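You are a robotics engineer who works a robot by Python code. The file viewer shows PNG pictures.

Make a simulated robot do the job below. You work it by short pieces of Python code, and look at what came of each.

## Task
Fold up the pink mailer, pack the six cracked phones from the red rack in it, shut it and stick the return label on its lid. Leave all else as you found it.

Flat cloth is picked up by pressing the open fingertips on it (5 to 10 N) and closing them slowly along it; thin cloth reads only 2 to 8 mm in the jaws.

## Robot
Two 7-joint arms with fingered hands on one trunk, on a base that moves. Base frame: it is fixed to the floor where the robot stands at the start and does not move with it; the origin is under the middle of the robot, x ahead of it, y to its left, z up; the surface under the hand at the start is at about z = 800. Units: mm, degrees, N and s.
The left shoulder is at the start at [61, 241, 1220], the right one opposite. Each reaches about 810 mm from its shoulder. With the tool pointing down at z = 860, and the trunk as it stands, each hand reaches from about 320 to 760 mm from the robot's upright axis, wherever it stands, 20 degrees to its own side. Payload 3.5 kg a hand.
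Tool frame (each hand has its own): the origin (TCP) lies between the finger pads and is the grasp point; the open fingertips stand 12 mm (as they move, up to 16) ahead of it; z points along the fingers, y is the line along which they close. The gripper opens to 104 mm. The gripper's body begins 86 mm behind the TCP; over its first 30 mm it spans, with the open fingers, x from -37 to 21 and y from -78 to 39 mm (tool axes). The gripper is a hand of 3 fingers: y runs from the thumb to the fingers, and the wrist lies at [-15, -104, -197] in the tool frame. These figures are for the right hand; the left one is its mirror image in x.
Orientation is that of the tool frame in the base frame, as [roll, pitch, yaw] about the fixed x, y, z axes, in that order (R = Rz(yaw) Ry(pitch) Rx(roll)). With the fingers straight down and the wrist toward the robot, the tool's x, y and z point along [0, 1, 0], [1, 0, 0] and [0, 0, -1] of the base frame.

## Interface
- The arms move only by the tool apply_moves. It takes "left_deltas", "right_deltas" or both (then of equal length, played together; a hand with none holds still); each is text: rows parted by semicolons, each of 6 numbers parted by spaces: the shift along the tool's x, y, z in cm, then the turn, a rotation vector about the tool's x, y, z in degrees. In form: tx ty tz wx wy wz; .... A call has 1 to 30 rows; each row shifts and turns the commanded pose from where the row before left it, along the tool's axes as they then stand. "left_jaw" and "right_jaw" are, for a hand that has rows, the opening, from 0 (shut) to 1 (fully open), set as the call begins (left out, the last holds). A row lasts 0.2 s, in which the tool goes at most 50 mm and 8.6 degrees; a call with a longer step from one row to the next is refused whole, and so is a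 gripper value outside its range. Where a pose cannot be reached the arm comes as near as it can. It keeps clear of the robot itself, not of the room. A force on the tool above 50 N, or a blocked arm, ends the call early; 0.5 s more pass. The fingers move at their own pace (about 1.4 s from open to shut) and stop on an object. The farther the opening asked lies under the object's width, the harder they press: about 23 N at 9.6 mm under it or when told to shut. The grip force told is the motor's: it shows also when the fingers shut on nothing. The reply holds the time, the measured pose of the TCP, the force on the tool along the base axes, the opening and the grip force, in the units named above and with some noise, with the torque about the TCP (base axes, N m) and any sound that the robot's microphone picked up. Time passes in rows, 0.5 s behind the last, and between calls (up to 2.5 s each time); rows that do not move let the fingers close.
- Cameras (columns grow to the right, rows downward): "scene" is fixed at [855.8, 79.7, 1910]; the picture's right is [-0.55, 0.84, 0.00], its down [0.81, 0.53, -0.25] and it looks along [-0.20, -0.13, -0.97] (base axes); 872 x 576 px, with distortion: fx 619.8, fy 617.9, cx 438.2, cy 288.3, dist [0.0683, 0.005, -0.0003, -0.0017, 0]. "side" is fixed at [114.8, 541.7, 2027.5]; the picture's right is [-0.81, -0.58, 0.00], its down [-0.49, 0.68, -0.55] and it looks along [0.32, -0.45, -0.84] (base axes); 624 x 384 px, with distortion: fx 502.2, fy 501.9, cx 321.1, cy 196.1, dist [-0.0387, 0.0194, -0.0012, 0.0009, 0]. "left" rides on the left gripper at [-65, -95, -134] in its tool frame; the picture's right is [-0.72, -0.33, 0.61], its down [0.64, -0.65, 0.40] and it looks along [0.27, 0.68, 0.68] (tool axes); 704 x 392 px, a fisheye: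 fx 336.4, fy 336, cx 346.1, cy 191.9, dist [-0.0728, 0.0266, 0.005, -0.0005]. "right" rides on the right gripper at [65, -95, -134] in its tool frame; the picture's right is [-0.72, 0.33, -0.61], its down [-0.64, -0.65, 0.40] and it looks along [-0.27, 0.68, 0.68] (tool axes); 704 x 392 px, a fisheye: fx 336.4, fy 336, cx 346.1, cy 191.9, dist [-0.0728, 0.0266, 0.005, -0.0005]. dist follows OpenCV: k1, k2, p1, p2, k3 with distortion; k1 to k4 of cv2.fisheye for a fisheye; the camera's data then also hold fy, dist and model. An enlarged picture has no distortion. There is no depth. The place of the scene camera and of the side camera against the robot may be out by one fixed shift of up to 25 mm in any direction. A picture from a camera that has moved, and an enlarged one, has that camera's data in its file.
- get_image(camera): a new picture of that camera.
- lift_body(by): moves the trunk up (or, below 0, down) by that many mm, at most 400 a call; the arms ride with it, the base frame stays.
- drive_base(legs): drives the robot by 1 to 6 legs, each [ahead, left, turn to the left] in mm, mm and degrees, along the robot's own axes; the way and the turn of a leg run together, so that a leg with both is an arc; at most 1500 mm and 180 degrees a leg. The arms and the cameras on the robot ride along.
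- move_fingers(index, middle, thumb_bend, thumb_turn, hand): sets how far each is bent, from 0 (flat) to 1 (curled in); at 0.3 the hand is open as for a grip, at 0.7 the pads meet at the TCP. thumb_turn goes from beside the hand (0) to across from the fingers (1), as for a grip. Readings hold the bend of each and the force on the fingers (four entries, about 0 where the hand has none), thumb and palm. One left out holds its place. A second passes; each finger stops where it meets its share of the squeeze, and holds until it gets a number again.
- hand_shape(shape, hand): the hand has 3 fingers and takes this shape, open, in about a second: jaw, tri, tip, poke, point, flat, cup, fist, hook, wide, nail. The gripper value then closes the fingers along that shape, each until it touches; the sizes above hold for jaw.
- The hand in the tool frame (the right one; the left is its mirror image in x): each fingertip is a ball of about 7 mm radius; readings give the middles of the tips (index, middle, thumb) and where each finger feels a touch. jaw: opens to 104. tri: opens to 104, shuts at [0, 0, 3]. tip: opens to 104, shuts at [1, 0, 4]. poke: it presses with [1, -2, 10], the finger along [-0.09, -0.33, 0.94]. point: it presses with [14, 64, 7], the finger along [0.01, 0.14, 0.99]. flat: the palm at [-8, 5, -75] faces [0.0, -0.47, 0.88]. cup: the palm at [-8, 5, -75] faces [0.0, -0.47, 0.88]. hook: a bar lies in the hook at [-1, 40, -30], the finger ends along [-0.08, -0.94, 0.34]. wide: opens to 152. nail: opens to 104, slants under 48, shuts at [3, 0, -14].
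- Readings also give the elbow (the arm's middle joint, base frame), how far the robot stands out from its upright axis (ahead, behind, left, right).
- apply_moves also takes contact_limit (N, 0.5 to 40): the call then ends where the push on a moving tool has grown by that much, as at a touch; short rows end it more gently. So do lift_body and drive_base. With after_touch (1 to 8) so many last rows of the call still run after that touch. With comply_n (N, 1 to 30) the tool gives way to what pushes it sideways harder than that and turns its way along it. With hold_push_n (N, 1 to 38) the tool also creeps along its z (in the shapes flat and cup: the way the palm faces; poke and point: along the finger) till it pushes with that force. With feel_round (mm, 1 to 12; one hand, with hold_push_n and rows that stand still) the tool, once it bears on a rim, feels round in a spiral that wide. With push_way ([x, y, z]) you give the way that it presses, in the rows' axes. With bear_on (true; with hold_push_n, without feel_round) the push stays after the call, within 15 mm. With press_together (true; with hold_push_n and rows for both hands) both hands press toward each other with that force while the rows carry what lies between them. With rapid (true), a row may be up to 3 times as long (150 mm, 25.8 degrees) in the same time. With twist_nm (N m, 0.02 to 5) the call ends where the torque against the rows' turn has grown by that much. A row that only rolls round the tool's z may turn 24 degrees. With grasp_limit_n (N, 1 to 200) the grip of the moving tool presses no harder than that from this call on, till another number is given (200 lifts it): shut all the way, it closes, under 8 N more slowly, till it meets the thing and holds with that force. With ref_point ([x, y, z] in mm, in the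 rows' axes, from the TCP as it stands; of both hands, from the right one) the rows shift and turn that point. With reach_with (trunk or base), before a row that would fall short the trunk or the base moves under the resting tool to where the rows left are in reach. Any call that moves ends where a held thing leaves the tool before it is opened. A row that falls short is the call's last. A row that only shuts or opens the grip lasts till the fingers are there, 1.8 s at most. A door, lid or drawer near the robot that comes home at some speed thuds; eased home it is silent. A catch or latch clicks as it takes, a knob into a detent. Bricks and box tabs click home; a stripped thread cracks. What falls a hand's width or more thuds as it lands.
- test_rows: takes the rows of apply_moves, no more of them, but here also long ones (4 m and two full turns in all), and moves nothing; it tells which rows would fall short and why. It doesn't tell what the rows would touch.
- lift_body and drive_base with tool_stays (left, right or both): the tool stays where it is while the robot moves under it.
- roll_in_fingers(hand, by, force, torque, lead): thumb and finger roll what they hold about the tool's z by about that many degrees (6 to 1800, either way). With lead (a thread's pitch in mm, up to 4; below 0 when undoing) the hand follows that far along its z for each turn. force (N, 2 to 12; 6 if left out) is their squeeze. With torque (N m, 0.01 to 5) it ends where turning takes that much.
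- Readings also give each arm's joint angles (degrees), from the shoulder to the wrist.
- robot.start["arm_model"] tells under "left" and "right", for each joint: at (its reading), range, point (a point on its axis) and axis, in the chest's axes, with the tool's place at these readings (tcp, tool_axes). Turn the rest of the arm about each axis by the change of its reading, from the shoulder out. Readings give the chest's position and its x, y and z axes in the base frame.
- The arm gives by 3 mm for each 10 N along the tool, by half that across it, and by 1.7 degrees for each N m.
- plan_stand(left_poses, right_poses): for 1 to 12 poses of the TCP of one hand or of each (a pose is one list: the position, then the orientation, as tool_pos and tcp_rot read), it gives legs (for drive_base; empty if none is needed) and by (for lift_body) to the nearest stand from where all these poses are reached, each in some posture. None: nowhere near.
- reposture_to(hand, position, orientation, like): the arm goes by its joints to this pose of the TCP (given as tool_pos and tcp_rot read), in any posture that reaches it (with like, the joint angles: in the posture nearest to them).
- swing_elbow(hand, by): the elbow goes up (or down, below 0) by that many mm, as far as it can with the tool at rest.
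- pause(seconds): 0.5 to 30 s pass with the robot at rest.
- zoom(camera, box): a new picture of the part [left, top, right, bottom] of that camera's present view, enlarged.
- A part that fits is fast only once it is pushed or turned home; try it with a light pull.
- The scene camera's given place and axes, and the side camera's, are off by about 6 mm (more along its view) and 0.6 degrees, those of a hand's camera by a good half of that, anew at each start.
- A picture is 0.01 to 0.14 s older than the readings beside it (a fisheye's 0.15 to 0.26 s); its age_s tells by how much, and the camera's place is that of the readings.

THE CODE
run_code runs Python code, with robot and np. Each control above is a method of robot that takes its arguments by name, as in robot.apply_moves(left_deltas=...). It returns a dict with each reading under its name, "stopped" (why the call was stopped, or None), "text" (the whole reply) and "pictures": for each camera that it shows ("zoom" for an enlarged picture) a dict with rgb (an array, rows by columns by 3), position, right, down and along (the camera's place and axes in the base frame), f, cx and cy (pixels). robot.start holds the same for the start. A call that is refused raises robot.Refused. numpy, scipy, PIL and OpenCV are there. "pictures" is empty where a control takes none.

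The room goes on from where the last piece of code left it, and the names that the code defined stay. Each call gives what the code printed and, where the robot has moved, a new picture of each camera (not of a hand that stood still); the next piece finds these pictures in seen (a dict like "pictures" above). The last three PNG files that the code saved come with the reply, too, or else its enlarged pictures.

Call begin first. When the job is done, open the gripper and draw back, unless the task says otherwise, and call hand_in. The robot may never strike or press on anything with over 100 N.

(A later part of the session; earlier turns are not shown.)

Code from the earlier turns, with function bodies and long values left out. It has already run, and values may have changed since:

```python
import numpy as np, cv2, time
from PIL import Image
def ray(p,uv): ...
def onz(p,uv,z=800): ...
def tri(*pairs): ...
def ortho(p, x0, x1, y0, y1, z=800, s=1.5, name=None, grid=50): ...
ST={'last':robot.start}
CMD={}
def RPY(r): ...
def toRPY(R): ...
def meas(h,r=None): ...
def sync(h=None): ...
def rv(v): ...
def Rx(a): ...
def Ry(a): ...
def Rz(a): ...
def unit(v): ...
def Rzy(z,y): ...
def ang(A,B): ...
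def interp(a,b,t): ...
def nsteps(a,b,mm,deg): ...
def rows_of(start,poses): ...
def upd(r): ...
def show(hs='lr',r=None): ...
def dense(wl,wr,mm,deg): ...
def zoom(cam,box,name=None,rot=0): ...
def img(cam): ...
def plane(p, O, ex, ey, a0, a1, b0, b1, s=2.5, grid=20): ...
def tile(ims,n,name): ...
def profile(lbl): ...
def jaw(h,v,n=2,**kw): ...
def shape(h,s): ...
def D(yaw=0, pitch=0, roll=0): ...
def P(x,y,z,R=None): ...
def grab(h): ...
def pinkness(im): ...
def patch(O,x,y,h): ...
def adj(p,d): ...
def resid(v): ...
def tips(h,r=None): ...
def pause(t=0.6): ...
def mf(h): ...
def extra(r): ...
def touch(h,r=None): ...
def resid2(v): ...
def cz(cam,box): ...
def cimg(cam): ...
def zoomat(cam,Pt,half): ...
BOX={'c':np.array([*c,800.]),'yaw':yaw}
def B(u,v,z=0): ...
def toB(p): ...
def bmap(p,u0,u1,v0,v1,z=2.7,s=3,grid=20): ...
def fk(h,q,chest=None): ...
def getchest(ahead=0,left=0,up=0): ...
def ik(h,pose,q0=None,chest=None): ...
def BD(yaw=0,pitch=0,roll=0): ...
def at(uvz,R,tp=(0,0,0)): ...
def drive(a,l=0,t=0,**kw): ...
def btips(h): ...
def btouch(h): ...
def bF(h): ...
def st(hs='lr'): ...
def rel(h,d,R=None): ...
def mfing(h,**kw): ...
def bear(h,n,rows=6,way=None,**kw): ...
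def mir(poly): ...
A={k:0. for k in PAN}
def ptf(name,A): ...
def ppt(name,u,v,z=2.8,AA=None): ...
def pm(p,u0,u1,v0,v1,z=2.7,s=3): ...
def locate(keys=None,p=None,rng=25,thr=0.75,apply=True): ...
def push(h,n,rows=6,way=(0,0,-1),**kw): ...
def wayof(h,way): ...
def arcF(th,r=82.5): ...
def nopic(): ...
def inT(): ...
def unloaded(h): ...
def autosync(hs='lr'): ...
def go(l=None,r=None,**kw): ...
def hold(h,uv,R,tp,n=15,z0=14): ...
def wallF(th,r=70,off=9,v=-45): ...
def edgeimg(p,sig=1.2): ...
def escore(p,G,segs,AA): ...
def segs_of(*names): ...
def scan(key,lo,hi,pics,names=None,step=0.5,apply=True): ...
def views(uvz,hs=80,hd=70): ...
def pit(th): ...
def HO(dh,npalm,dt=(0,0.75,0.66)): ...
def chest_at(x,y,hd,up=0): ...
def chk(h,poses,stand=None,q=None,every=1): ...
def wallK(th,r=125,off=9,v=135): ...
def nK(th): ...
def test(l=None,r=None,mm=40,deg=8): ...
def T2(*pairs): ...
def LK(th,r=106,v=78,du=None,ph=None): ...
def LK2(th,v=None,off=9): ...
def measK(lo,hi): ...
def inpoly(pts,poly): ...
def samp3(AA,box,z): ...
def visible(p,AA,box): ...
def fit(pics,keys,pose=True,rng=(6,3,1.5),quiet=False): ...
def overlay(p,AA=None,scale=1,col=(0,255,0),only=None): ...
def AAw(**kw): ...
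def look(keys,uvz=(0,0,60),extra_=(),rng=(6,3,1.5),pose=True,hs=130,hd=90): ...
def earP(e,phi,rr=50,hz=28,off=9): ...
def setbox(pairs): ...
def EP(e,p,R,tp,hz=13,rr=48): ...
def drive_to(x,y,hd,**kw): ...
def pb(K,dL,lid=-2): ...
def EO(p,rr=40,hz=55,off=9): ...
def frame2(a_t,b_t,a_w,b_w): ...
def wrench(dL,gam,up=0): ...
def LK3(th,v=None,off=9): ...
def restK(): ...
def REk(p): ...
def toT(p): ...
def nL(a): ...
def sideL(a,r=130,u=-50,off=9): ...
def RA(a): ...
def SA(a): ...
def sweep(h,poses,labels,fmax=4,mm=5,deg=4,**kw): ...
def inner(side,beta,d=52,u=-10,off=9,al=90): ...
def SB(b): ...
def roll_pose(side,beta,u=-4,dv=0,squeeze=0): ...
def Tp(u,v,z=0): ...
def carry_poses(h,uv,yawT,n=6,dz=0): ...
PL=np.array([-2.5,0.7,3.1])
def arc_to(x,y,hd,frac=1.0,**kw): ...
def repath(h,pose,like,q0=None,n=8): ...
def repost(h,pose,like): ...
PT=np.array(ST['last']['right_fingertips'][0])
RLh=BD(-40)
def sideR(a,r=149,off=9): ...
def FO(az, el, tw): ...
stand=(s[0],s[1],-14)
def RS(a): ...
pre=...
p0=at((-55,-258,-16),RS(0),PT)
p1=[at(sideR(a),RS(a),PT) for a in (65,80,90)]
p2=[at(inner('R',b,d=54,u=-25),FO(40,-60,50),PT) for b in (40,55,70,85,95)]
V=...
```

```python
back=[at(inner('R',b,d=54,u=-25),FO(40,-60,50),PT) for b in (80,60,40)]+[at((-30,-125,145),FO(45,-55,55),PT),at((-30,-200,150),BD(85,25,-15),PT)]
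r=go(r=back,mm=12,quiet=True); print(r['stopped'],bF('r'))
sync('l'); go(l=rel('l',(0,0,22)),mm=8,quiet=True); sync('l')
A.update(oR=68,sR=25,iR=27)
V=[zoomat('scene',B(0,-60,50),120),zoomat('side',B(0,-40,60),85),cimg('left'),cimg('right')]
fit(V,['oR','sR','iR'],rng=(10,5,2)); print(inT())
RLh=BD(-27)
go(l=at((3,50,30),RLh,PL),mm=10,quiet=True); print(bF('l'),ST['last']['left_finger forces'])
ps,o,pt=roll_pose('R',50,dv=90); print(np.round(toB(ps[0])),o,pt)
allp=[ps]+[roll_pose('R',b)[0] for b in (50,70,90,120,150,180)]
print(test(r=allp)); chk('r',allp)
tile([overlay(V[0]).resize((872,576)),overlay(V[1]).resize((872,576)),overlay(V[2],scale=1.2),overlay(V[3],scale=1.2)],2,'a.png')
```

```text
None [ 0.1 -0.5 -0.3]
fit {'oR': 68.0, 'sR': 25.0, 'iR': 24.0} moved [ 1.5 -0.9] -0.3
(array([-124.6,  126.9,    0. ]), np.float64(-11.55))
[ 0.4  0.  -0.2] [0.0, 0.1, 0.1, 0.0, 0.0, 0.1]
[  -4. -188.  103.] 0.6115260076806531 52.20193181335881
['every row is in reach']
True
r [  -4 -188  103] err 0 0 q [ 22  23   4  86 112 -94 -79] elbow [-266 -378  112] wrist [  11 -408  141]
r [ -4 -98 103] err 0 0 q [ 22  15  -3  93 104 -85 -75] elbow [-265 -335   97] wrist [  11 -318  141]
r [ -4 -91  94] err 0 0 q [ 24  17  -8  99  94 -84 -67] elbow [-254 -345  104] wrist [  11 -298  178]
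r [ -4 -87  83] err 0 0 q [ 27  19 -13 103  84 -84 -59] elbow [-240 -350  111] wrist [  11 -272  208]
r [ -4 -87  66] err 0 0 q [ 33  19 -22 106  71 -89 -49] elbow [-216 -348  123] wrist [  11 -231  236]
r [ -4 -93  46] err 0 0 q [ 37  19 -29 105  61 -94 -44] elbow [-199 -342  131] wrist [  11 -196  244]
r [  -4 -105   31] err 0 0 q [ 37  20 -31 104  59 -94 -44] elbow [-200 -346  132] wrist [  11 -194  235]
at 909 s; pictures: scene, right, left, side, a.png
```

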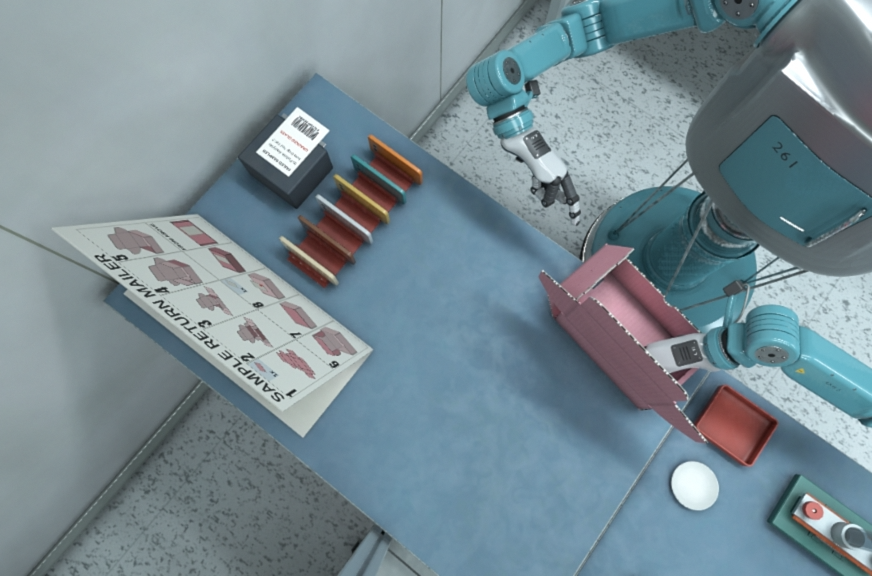

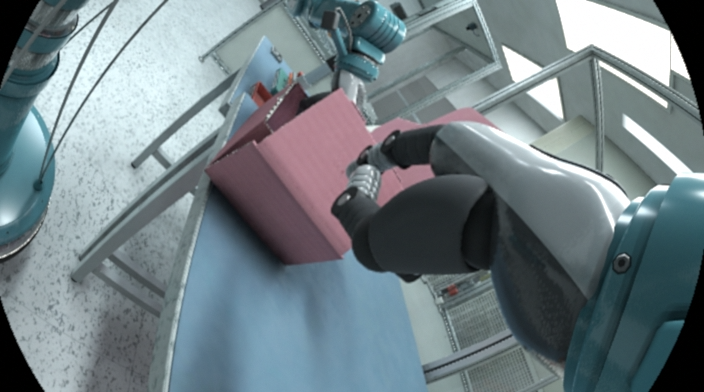

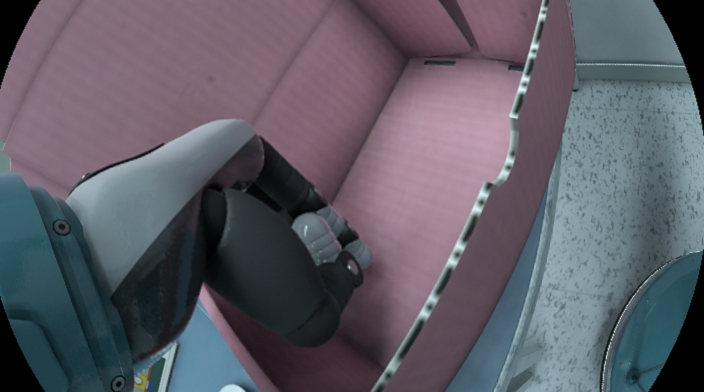

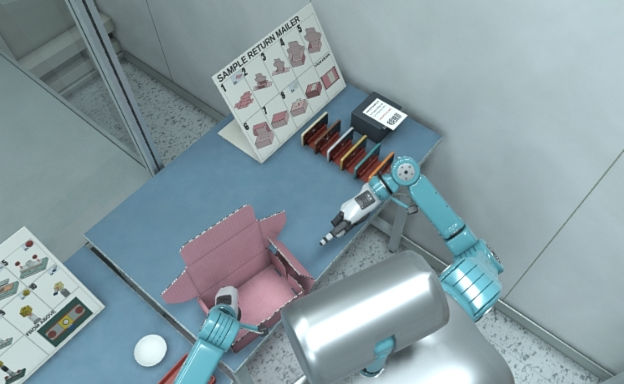

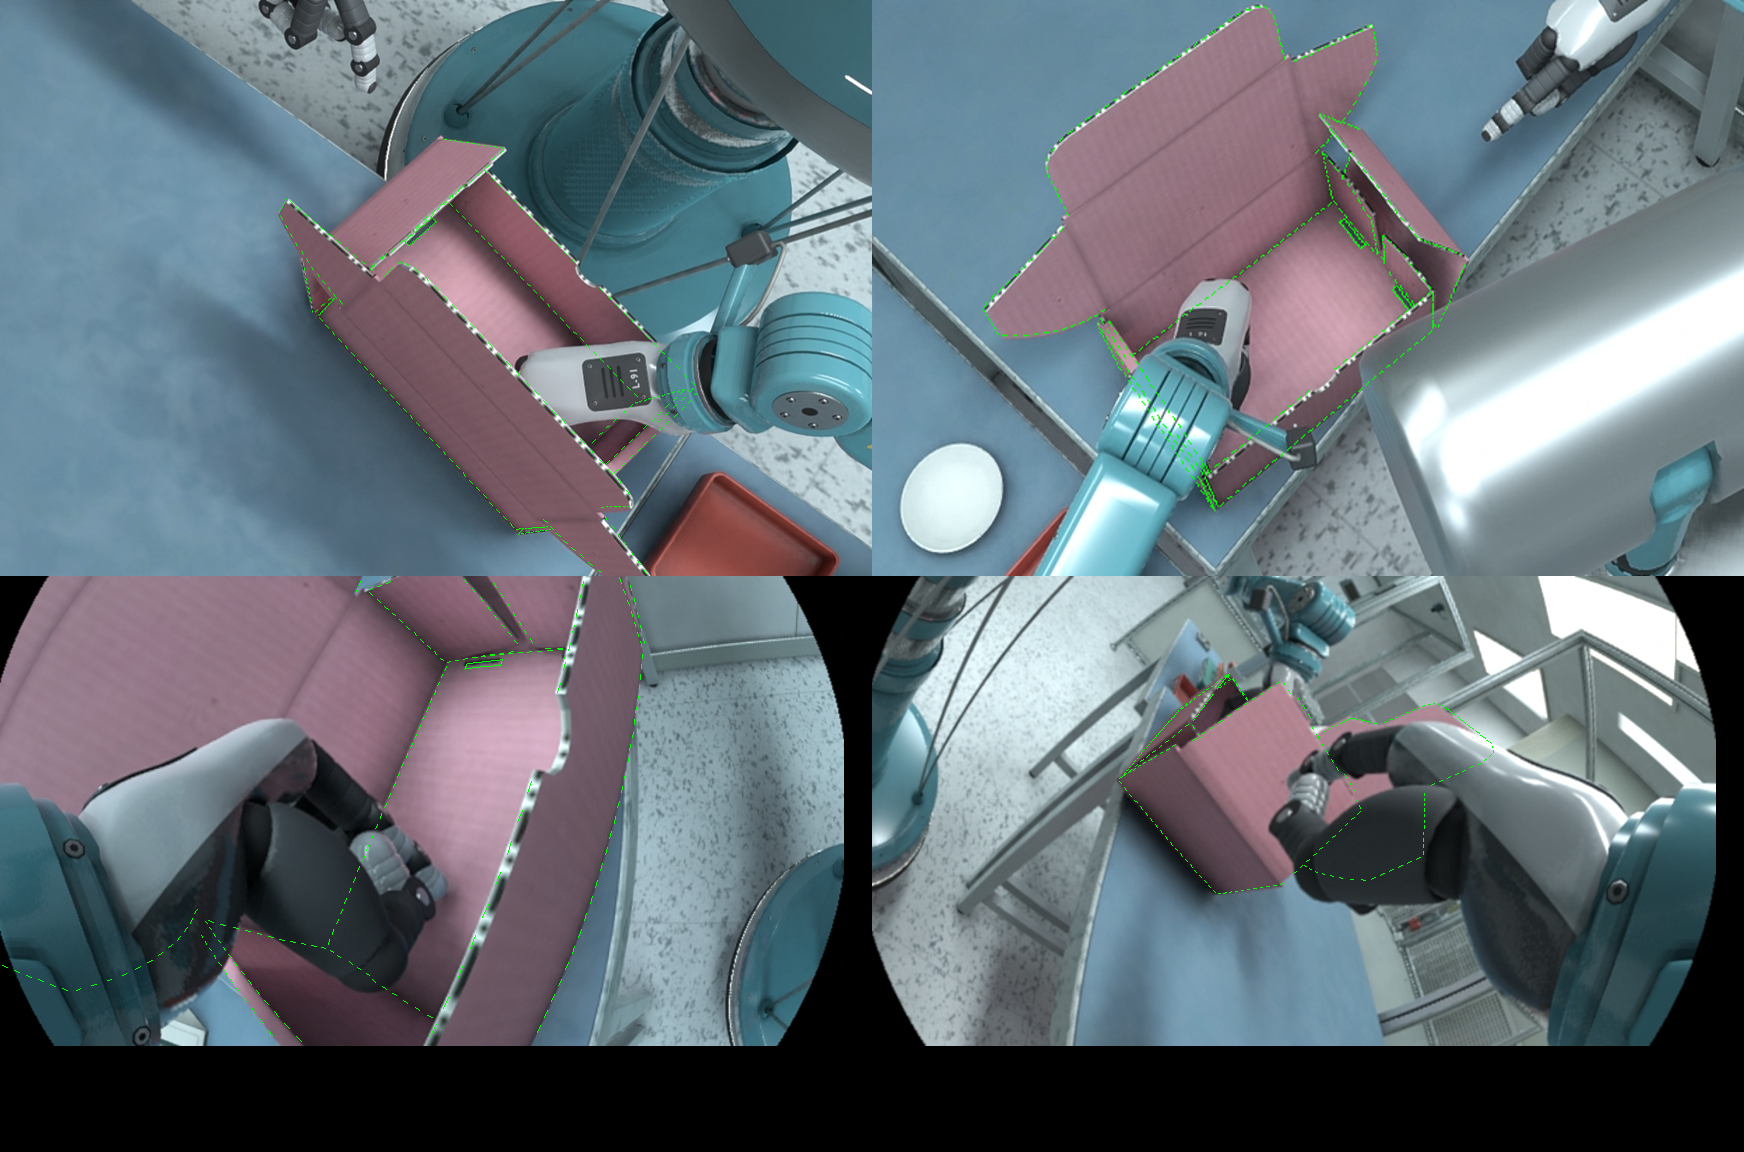

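```python
shape('r','jaw'); 
ps,o,pt=roll_pose('R',50,dv=80)
go(r=ps,rj=o,mm=15,quiet=True,grasp_limit_n=200); print(btips('r').tolist(),bF('r'))
hold('l',(3,50),RLh,PL,n=12)
V=[zoomat('scene',B(0,-60,50),120),zoomat('side',B(0,-40,60),85),cimg('left'),cimg('right')]
fit(V,[],rng=(4,2)); print(inT())
ok=sweep('r',[roll_pose('R',50,dv=d)[0] for d in (40,20,0)],[40,20,0],fmax=5,mm=7)
if ok:
  for b in [65,80,95,110,125]:
    ps,o,pt=roll_pose('R',b)
    kw={'rj':o} if abs(o*104-ST['last']['right_gripper_width'])>3.2 else {}
    for k in range(3):
        ok=sweep('r',[ps],[b],fmax=6,mm=6,**kw)
        if ok or 'left the tool' not in str(ST['last']['stopped']): break
        sync('r')
    if not ok: break
A.update(oR=90,sR=b/2,iR=b/2)
V=[zoomat('scene',B(0,-60,50),120),zoomat('side',B(0,-40,60),85),cimg('left'),cimg('right')]
fit(V,['oR','sR','iR'],rng=(8,4,2)); print(inT()); st()
tile([overlay(V[0]).resize((872,576)),overlay(V[1]).resize((872,576)),overlay(V[2],scale=1.2),overlay(V[3],scale=1.2)],2,'a.png')
```

```text
[[-9.6, -151.2, 130.4], [6.8, -150.2, 130.9], [-3.4, -199.7, 69.3]] [-0.2 -0.8  0. ]
[] None
fit {} moved [0. 0.] -0.2
(array([-124.6,  126.9,    0. ]), np.float64(-11.75))
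40 [0.9 0.5 0.6] [0.0, 0.1, 0.1, 0.0, 0.0, 0.0] None
20 [-0.3 -0.9 -0.4] [0.0, 0.4, 0.1, 0.0, 0.0, 0.0] [None, [4.2, -86.9, 125.4], None]
0 [ 0.1 -0.5  0.3] [0.0, 0.1, 0.0, 0.0, 0.6, 0.1] [None, None, [-5.6, -113.4, 70.3]]
65 [-0.4 -0.2 -0.1] [0.1, 0.6, 0.1, 0.0, 0.0, 0.0] [None, [1.4, -54.8, 112.2], None]
80 [0.2 1.2 0.6] [0.0, 1.0, 0.1, 0.0, 0.0, 0.0] [None, [5.3, -52.5, 103.2], None]
95 [-2.  -0.8  1.1] [0.0, 1.4, 0.0, 0.1, 0.1, 0.0] [None, [8.4, -48.1, 86.3], None]
110 [ 0.1 -0.4  1.1] [0.0, 1.3, 0.0, 0.0, 0.1, 0.0] [None, [8.4, -49.9, 71.3], None]
125 [0.4 0.4 1.9] [0.5, 1.2, 0.1, 0.0, 0.0, 0.0] [[-10.8, -57.7, 59.4], [10.8, -53.6, 58.0], None]
fit {'oR': 90.5, 'sR': 63.0, 'iR': 58.0} moved [-3.9  1. ] 1.4
(array([-128.3,  128.6,    0. ]), np.float64(-10.35))
l tcp [11.5 52.8 10.2] tips [[3.1, 52.7, 11.1], [12.4, 63.1, 57.4], [5.9, 49.1, 50.9]] F [ 1.1  0.9 11.2] ff [12.1, 0.1, 0.1, 0.0, 0.1, 0.0] touch [array([ 2. , 49.7,  2.8]), None, None]
r tcp [ -2.8 -88.1  63.6] tips [[-8.5, -54.8, 65.1], [9.0, -54.3, 65.2], [-4.0, -119.9, 55.1]] F [0.4 0.4 1.9] ff [0.5, 1.2, 0.1, 0.0, 0.0, 0.0] touch [array([ -8.4, -58.5,  59.4]), array([ 13.3, -54.9,  58. ]), None]
at 925 s; pictures: scene, right, left, side, a.png
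```

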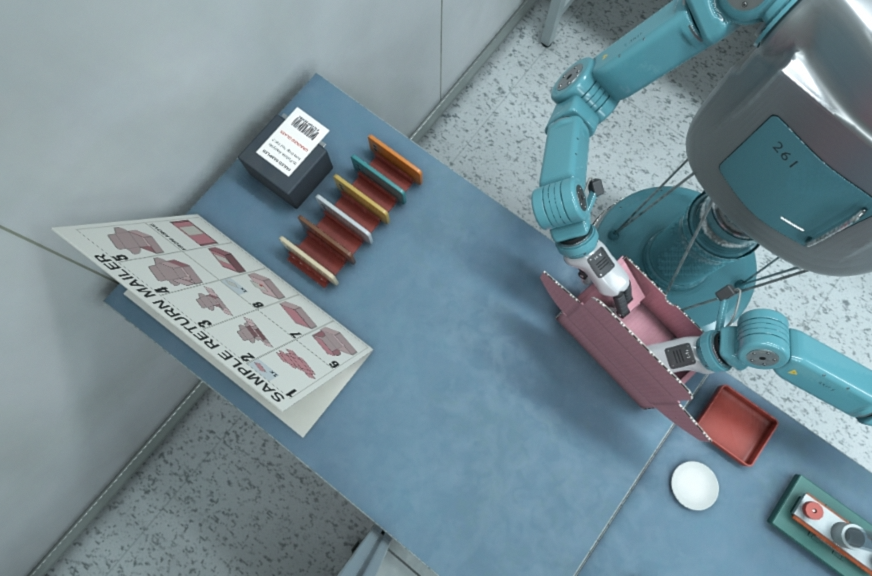

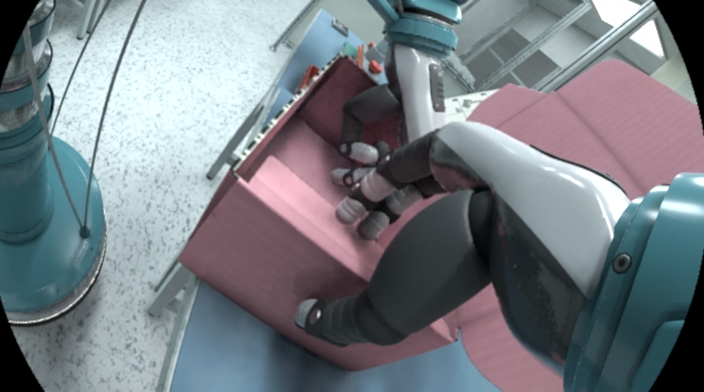

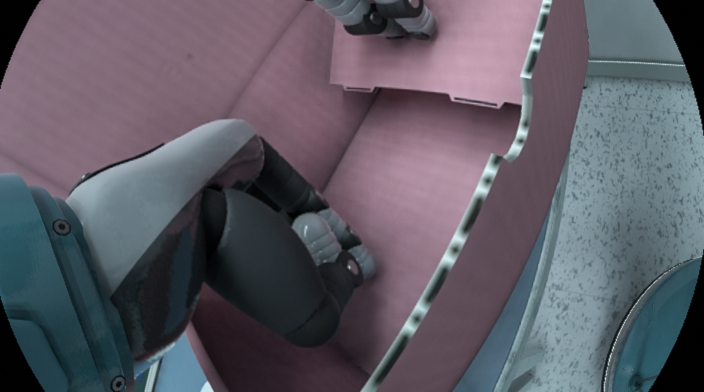

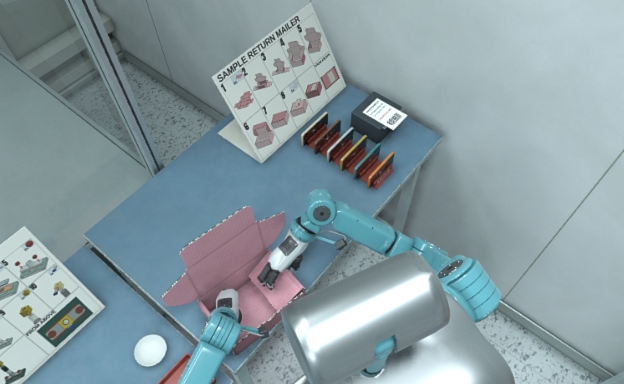

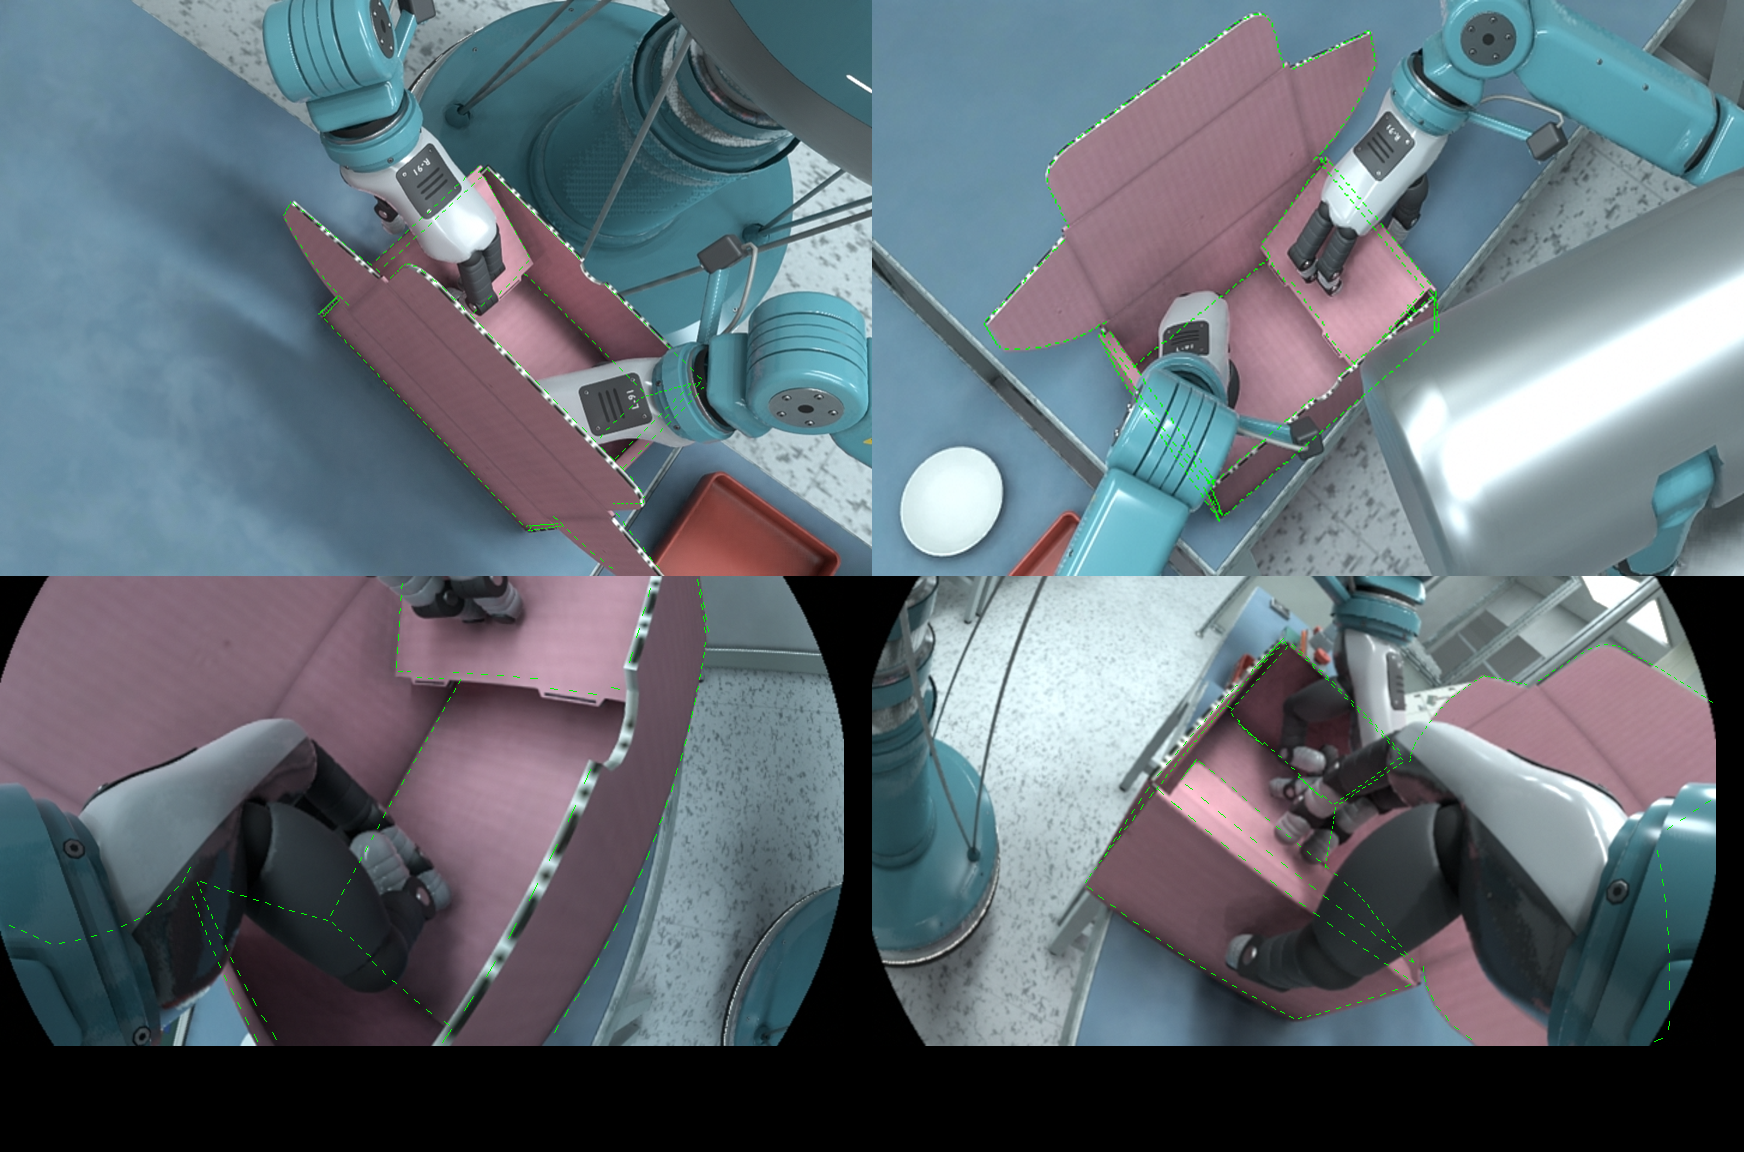

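```python
for b in [138,150,158,165]:
    ps,o,pt=roll_pose('R',b)
    for k in range(3):
        ok=sweep('r',[ps],[b],fmax=9,rj=o)
        if ok or 'left the tool' not in str(ST['last']['stopped']): break
        sync('r')
    print(btips('r').tolist(),extra(ST['last']))
    if not ok: break
if ok:
    ps,o,pt=roll_pose('R',171); p0,R0=ps; Rb=Rz(BOX['yaw'])
    for o,dv,dz in [(0.21,0,1.0),(0.17,2.0,2.5),(0.125,4.0,4),(0.08,6.0,5)]:
        r=go(r=(p0+Rb@[0,-dv,dz],R0),rj=o,mm=2,quiet=True)
        print(o,r['stopped'],bF('r'),ST['last']['right_finger forces'],ST['last']['right_gripper_width'],btips('r').tolist(),extra(r),bF('l'))
        if ST['last']['right_gripper_width']<12 or r['stopped']: break
Z=[zoomat('left',B(0,-95,15),70),zoomat('right',B(-66,-103,75),50),zoomat('scene',B(-50,-95,50),30)]
tile([Image.fromarray(z['rgb']).resize((660,int(660*z['rgb'].shape[0]/z['rgb'].shape[1]))) for z in Z],3,'a.png')
```

```text
138 [0.1 0.5 2.4] [1.6, 0.8, 0.0, 0.0, 0.0, 0.1] [[-10.9, -64.8, 49.3], [8.3, -63.5, 48.1], None]
[[-10.3, -61.6, 52.8], [7.4, -59.4, 53.2], [-3.8, -121.8, 48.6]] []
150 [0.2 1.1 1.8] [2.3, 0.0, 0.0, 0.0, 1.2, 0.0] [[-10.3, -74.5, 41.9], None, [-4.2, -110.5, 46.3]]
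[[-9.8, -69.4, 44.5], [7.1, -68.9, 44.6], [-4.2, -118.2, 46.4]] []
158 [0.4 0.1 1.8] [1.6, 0.1, 0.0, 0.0, 0.4, 0.1] [[-11.2, -82.1, 37.3], None, [-5.1, -109.7, 42.3]]
[[-11.4, -76.7, 39.6], [6.1, -74.3, 37.9], [-5.3, -118.7, 41.4]] []
165 [-0.2  3.1  3.7] [5.7, 1.2, 0.0, 0.0, 3.7, 0.0] [[-11.2, -85.9, 33.7], [6.4, -85.5, 34.2], [-5.5, -110.8, 39.0]]
[[-10.3, -79.6, 35.6], [6.8, -78.9, 35.5], [-4.7, -116.5, 39.8]] []
0.21 None [-1.2  4.   6.9] [10.3, 4.1, 0.0, 0.1, 9.8, 0.0] 26.0 [[-11.0, -81.8, 34.8], [5.2, -81.6, 35.1], [-4.0, -116.9, 37.9]] [] [ 3.3 -0.6 11.9]
0.17 None [0.9 6.2 3.9] [13.0, 5.4, 0.1, 0.0, 12.0, 0.0] 23.8 [[-10.3, -80.6, 35.5], [7.2, -79.1, 36.1], [-4.6, -114.4, 39.1]] [] [ 0.7 -0.  11.9]
0.125 None [0.  6.  0.6] [15.0, 5.6, 0.0, 0.0, 14.3, 0.1] 22.3 [[-10.8, -86.0, 36.7], [6.4, -85.7, 36.6], [-6.4, -118.1, 39.7]] [] [ 2.  -4.6 10.9]
0.08 None [0.8 7.6 0.3] [14.2, 5.4, 0.0, 0.0, 12.7, 0.0] 21.3 [[-11.0, -87.3, 35.8], [5.4, -86.9, 36.0], [-6.0, -117.3, 38.5]] [] [ 1.1 -3.7 12.8]
at 933 s; pictures: scene, right, side, a.png
```

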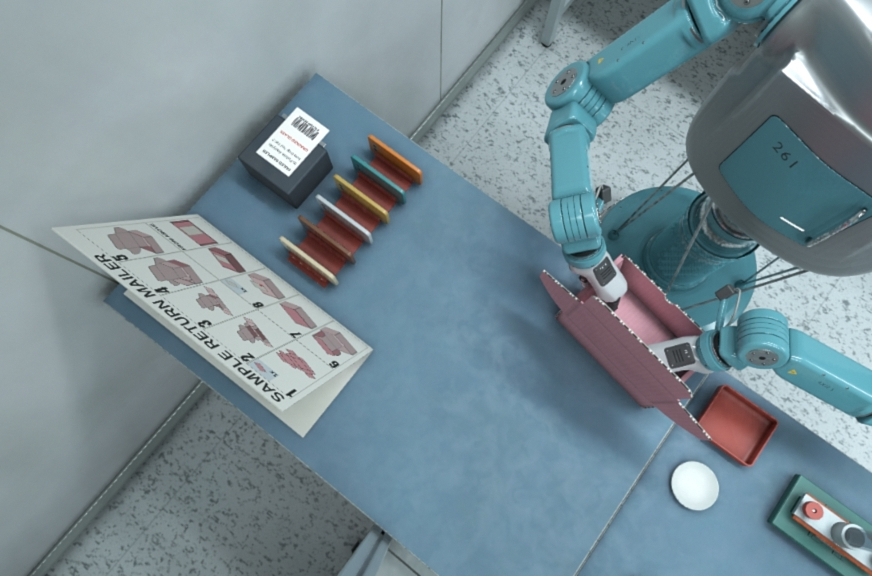

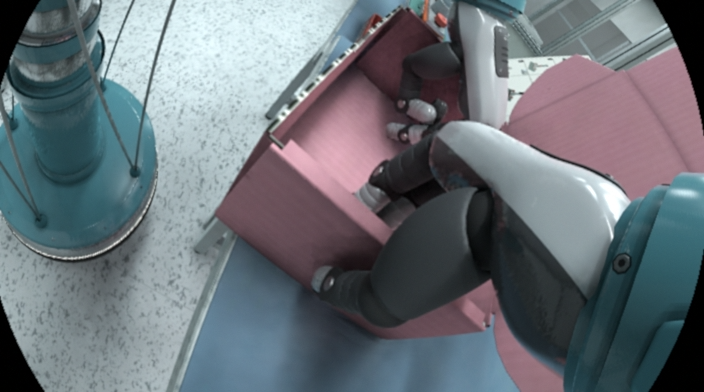

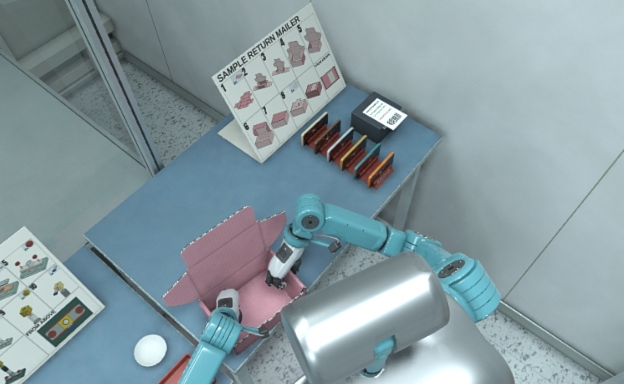

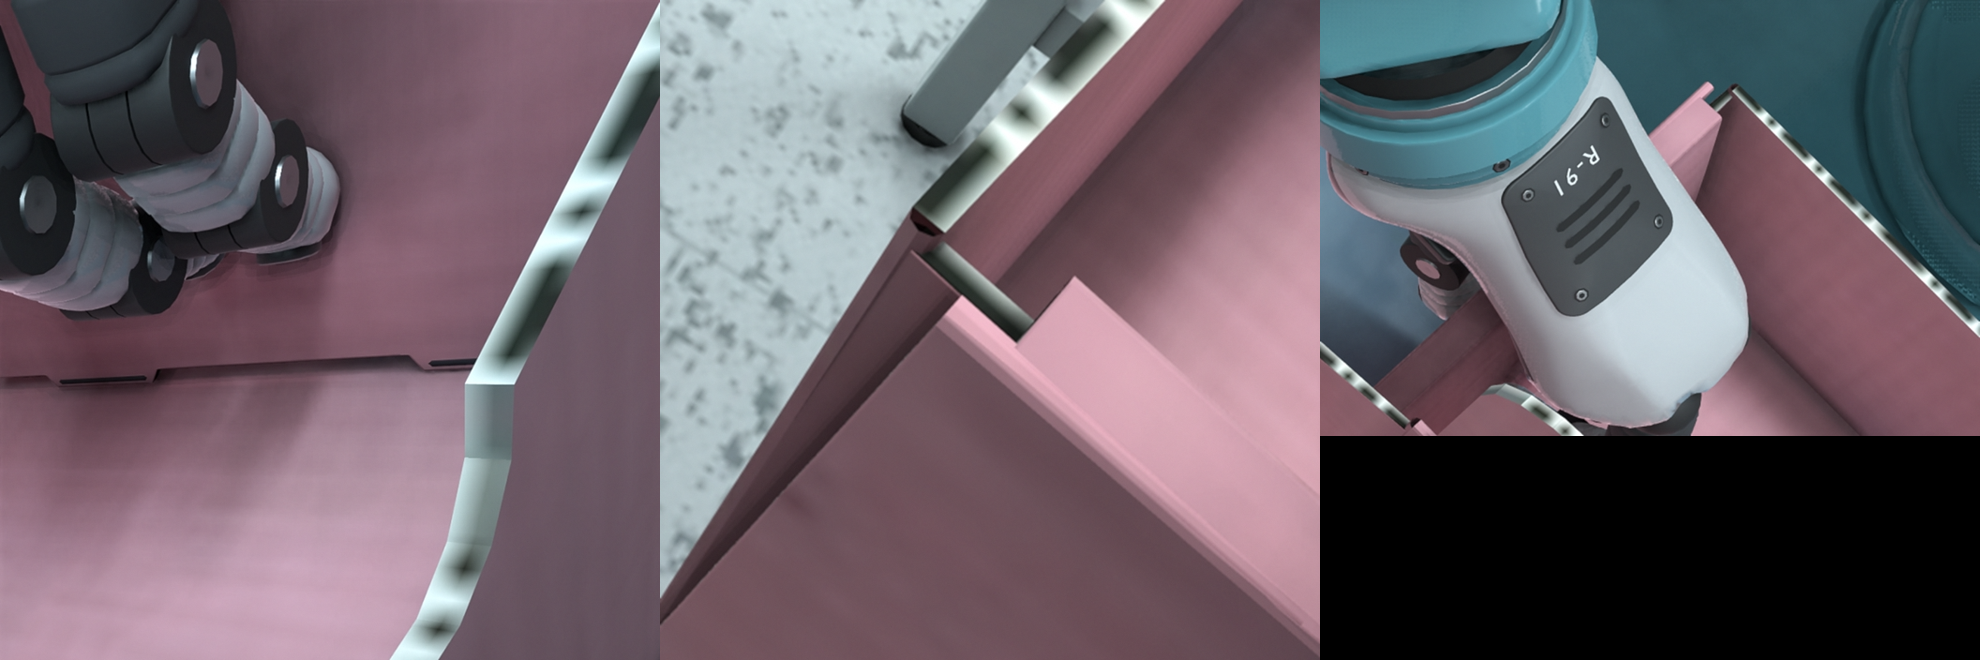

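```python
p0,R0=CMD['r'][0].copy(),CMD['r'][1].copy()
for pt_,dv,dz in [(-1,0.5,0.3),(3,1.5,0.6),(7,2.5,0.9)]:
    r=go(r=(p0+Rb@[0,-dv,dz],BD(90,pt_)),mm=2,deg=2,quiet=True)
    print(pt_,r['stopped'],bF('r'),ST['last']['right_finger forces'],ST['last']['right_gripper_width'],btips('r').tolist(),extra(r),bF('l'))
    if ST['last']['right_gripper_width']<14 or r['stopped']: break
Z=[zoomat('left',B(0,-95,15),70),zoomat('right',B(-66,-103,75),50),zoomat('scene',B(-50,-95,50),30)]
tile([Image.fromarray(z['rgb']).resize((660,int(660*z['rgb'].shape[0]/z['rgb'].shape[1]))) for z in Z],3,'a.png')
```

```text
-1 None [0.2 5.4 0.7] [11.8, 4.2, 0.1, 0.0, 11.6, 0.0] 21.6 [[-10.9, -91.2, 36.0], [5.9, -90.5, 36.4], [-6.0, -117.7, 39.4]] [] [ 0.1 -2.7 12.4]
3 None [-0.6  2.5  0.4] [10.2, 3.9, 0.0, 0.0, 11.7, 0.0] 13.1 [[-9.9, -99.7, 38.3], [6.8, -98.8, 38.3], [-4.7, -118.9, 39.7]] [] [ 0.3 -1.9 12.5]
at 935 s; pictures: scene, right, side, a.png
```

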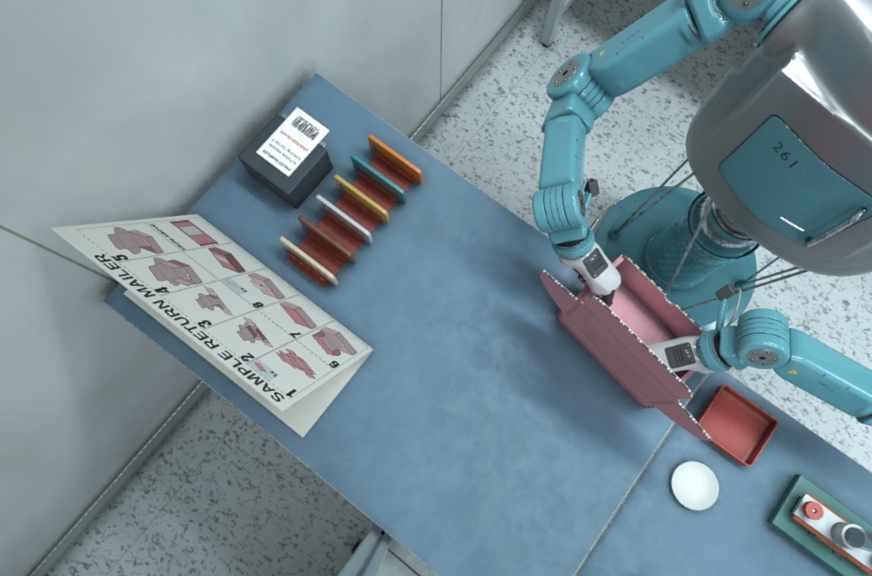

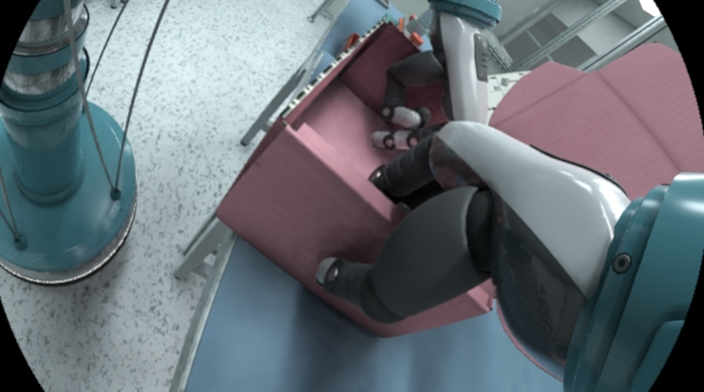

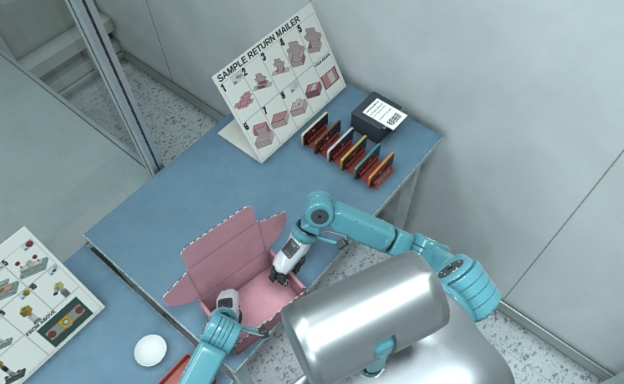

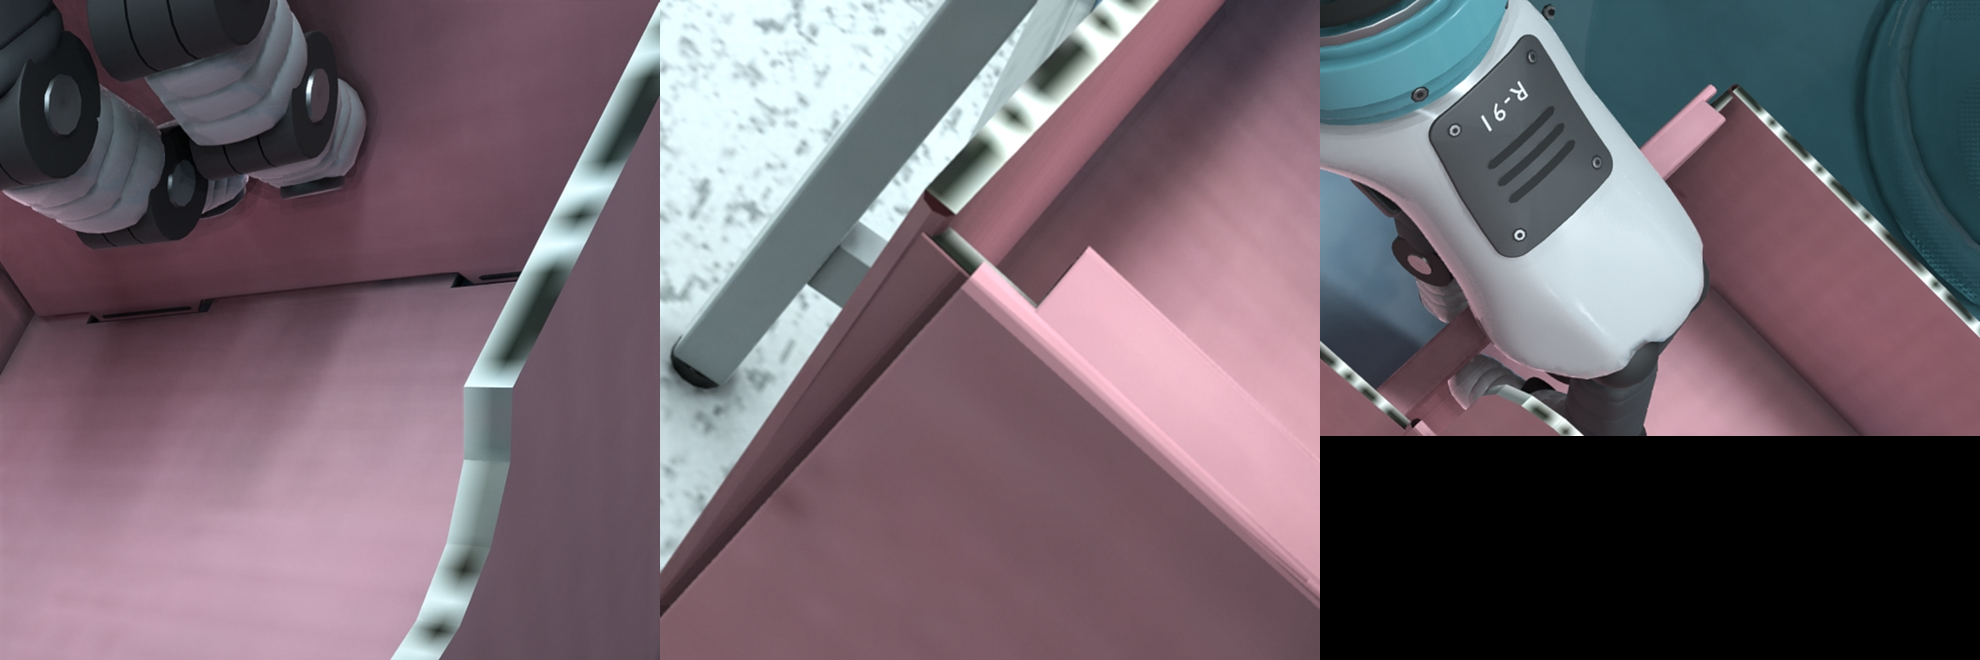

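```python
p0=CMD['r'][0].copy()
for pt_,dv,dz in [(-2,0,-0.5),(-7,0,-1.2),(-11,0,-2)]:
    r=go(r=(p0+Rb@[0,-dv,dz],BD(90,pt_)),mm=2,deg=2.5,quiet=True)
    print(pt_,r['stopped'],bF('r'),ST['last']['right_finger forces'],ST['last']['right_gripper_width'],btips('r').tolist(),extra(r),bF('l'))
    if any('click' in x for x in extra(r)) or r['stopped']: break
Z=[zoomat('left',B(0,-95,15),70),zoomat('right',B(-66,-103,75),50),zoomat('scene',B(-50,-95,50),30)]
tile([Image.fromarray(z['rgb']).resize((660,int(660*z['rgb'].shape[0]/z['rgb'].shape[1]))) for z in Z],3,'a.png')
```

```text
-2 None [-1.7  3.3  0.4] [6.9, 2.8, 0.1, 0.1, 5.8, 0.0] 10.7 [[-9.9, -98.0, 36.0], [7.4, -97.4, 37.3], [-3.2, -118.0, 39.2]] [] [ 1.7 -2.9 11. ]
-7 None [-2.1  5.4  0.7] [5.3, 2.1, 0.1, 0.0, 2.6, 0.1] 11.6 [[-9.5, -98.2, 35.2], [7.8, -97.6, 36.5], [-3.8, -119.3, 39.9]] ['heard: click, click'] [ 2.7 -3.7 11.8]
at 936 s; pictures: scene, right, side, a.png
```

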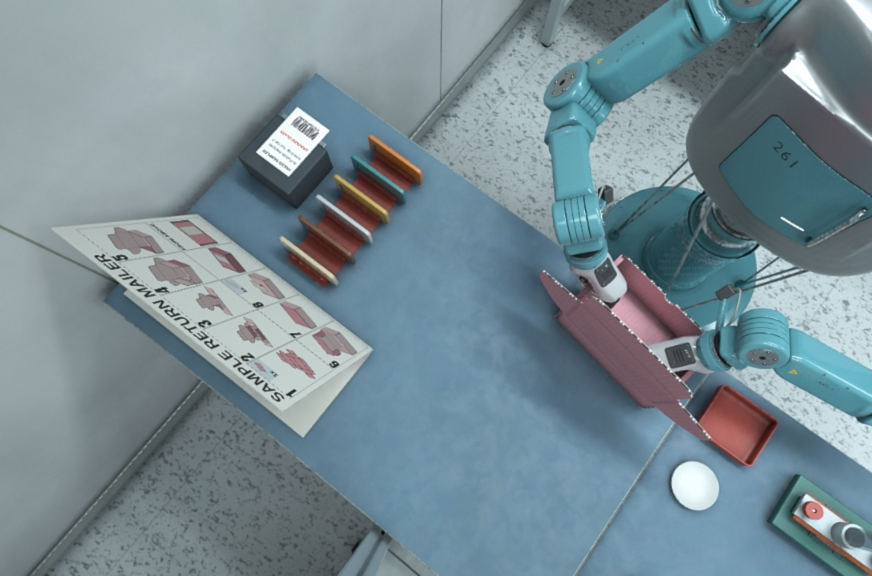

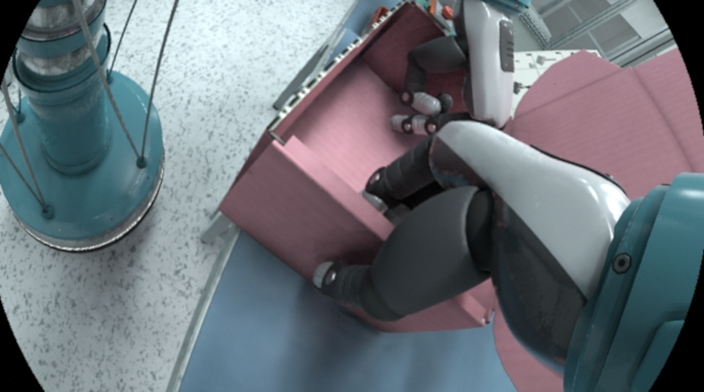

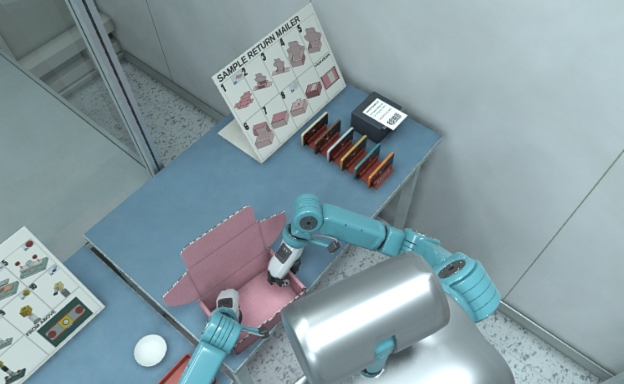

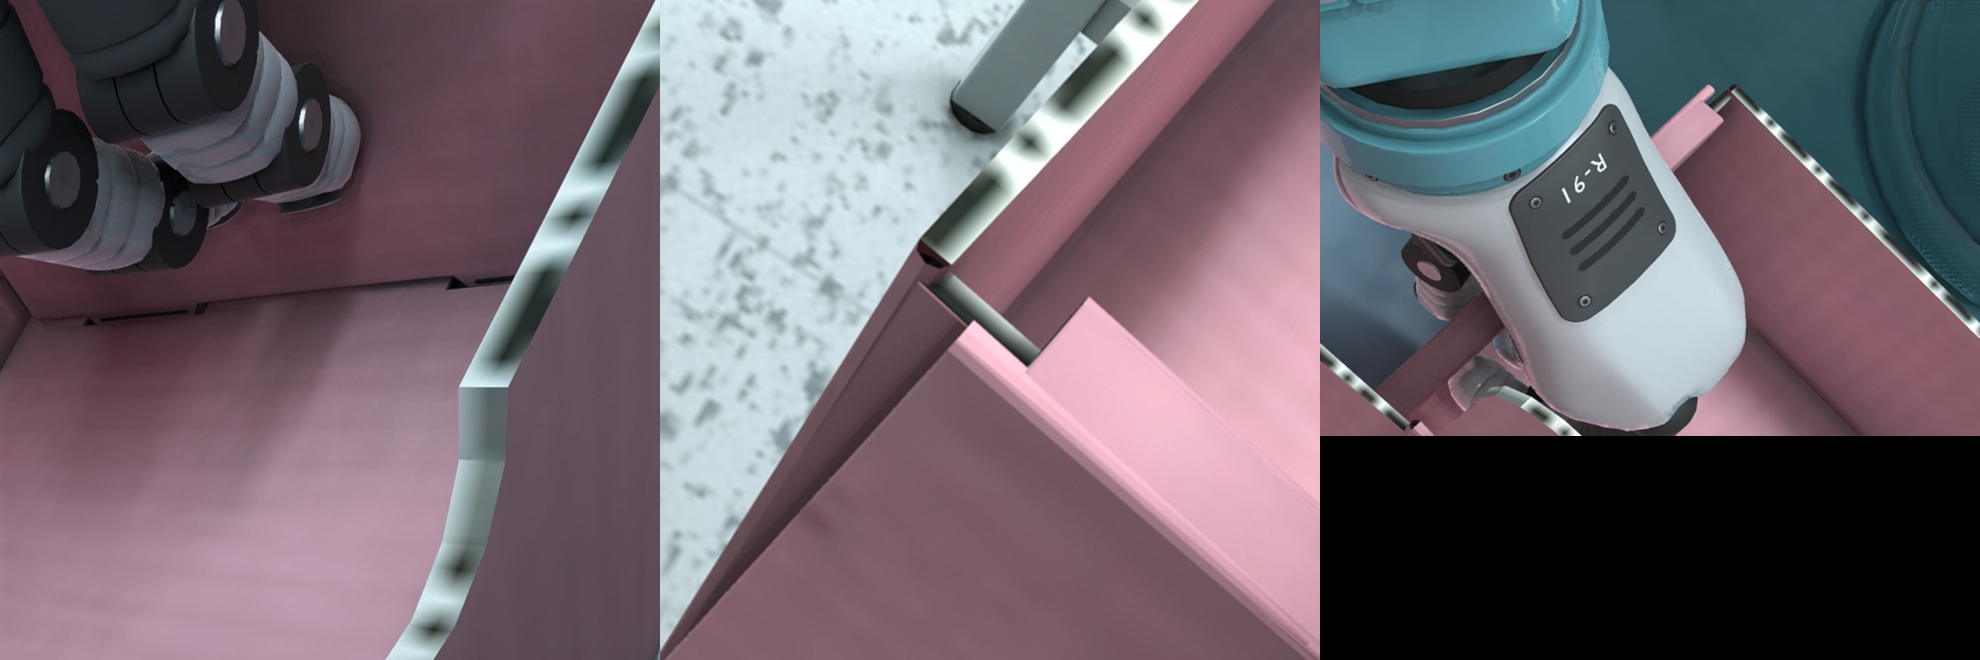

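```python
import time
A.update(oR=90,sR=90,iR=90)
sync('l'); go(l=rel('l',(0,0,20)),mm=8,quiet=True); sync('l')
go(l=[at((0,50,130),RLh,PL),at((-15,130,160),BD(-40,10),PL)],mm=20,quiet=True); print(bF('l'),bF('r'))
V=[zoomat('scene',B(0,0,50),120),zoomat('side',B(0,0,60),85),cimg('left'),cimg('right')]
fit(V,['F','K','lid'],rng=(5,3,1.5)); print(inT())
jaw('r',0.03,n=3); sync('r'); print(ST['last']['right_finger forces'],bF('r'))
ps,c1,y1=carry_poses('r',(-75,20),1.5,dz=1.5)
if test(r=ps):
    r=go(r=ps,mm=10,deg=2.5,quiet=True); print(r['stopped'],ST['last']['right_finger forces'],bF('r'))
    BOX['c']=c1; BOX['yaw']=y1
    V=[zoomat('scene',B(0,0,50),120),zoomat('side',B(0,0,60),85),cimg('left'),cimg('right')]
    fit(V,[],rng=(10,5,2)); fit(V,['F','K','lid'],rng=(3,1.5)); print(inT())
    tile([overlay(V[0]).resize((872,576)),overlay(V[1]).resize((872,576)),overlay(V[2],scale=1.2),overlay(V[3],scale=1.2)],2,'a.png')
```

```text
[ 0.8 -0.2 -0.6] [-0.2  0.5  1.1]
fit {'F': 86.9, 'K': 87.5, 'lid': -1.1} moved [-0.4 -4.9] 0.15
(array([-129.6,  123.9,    0. ]), np.float64(-10.2))
[5.9, 2.5, 0.0, 0.1, 8.2, 0.1] [-0.  -0.4  0.9]
['every row is in reach']
None [4.2, 2.3, 0.0, 0.0, 6.6, 0.1] [ 0.2 -0.3  0.6]
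fit {} moved [-4.5  1.1] 2.7
fit {'F': 86.9, 'K': 87.5, 'lid': -1.1} moved [-0.  -0.4] 0.0
(array([-79.5,  20.6,   0. ]), np.float64(4.2))
at 946 s; pictures: scene, right, left, side, a.png
```

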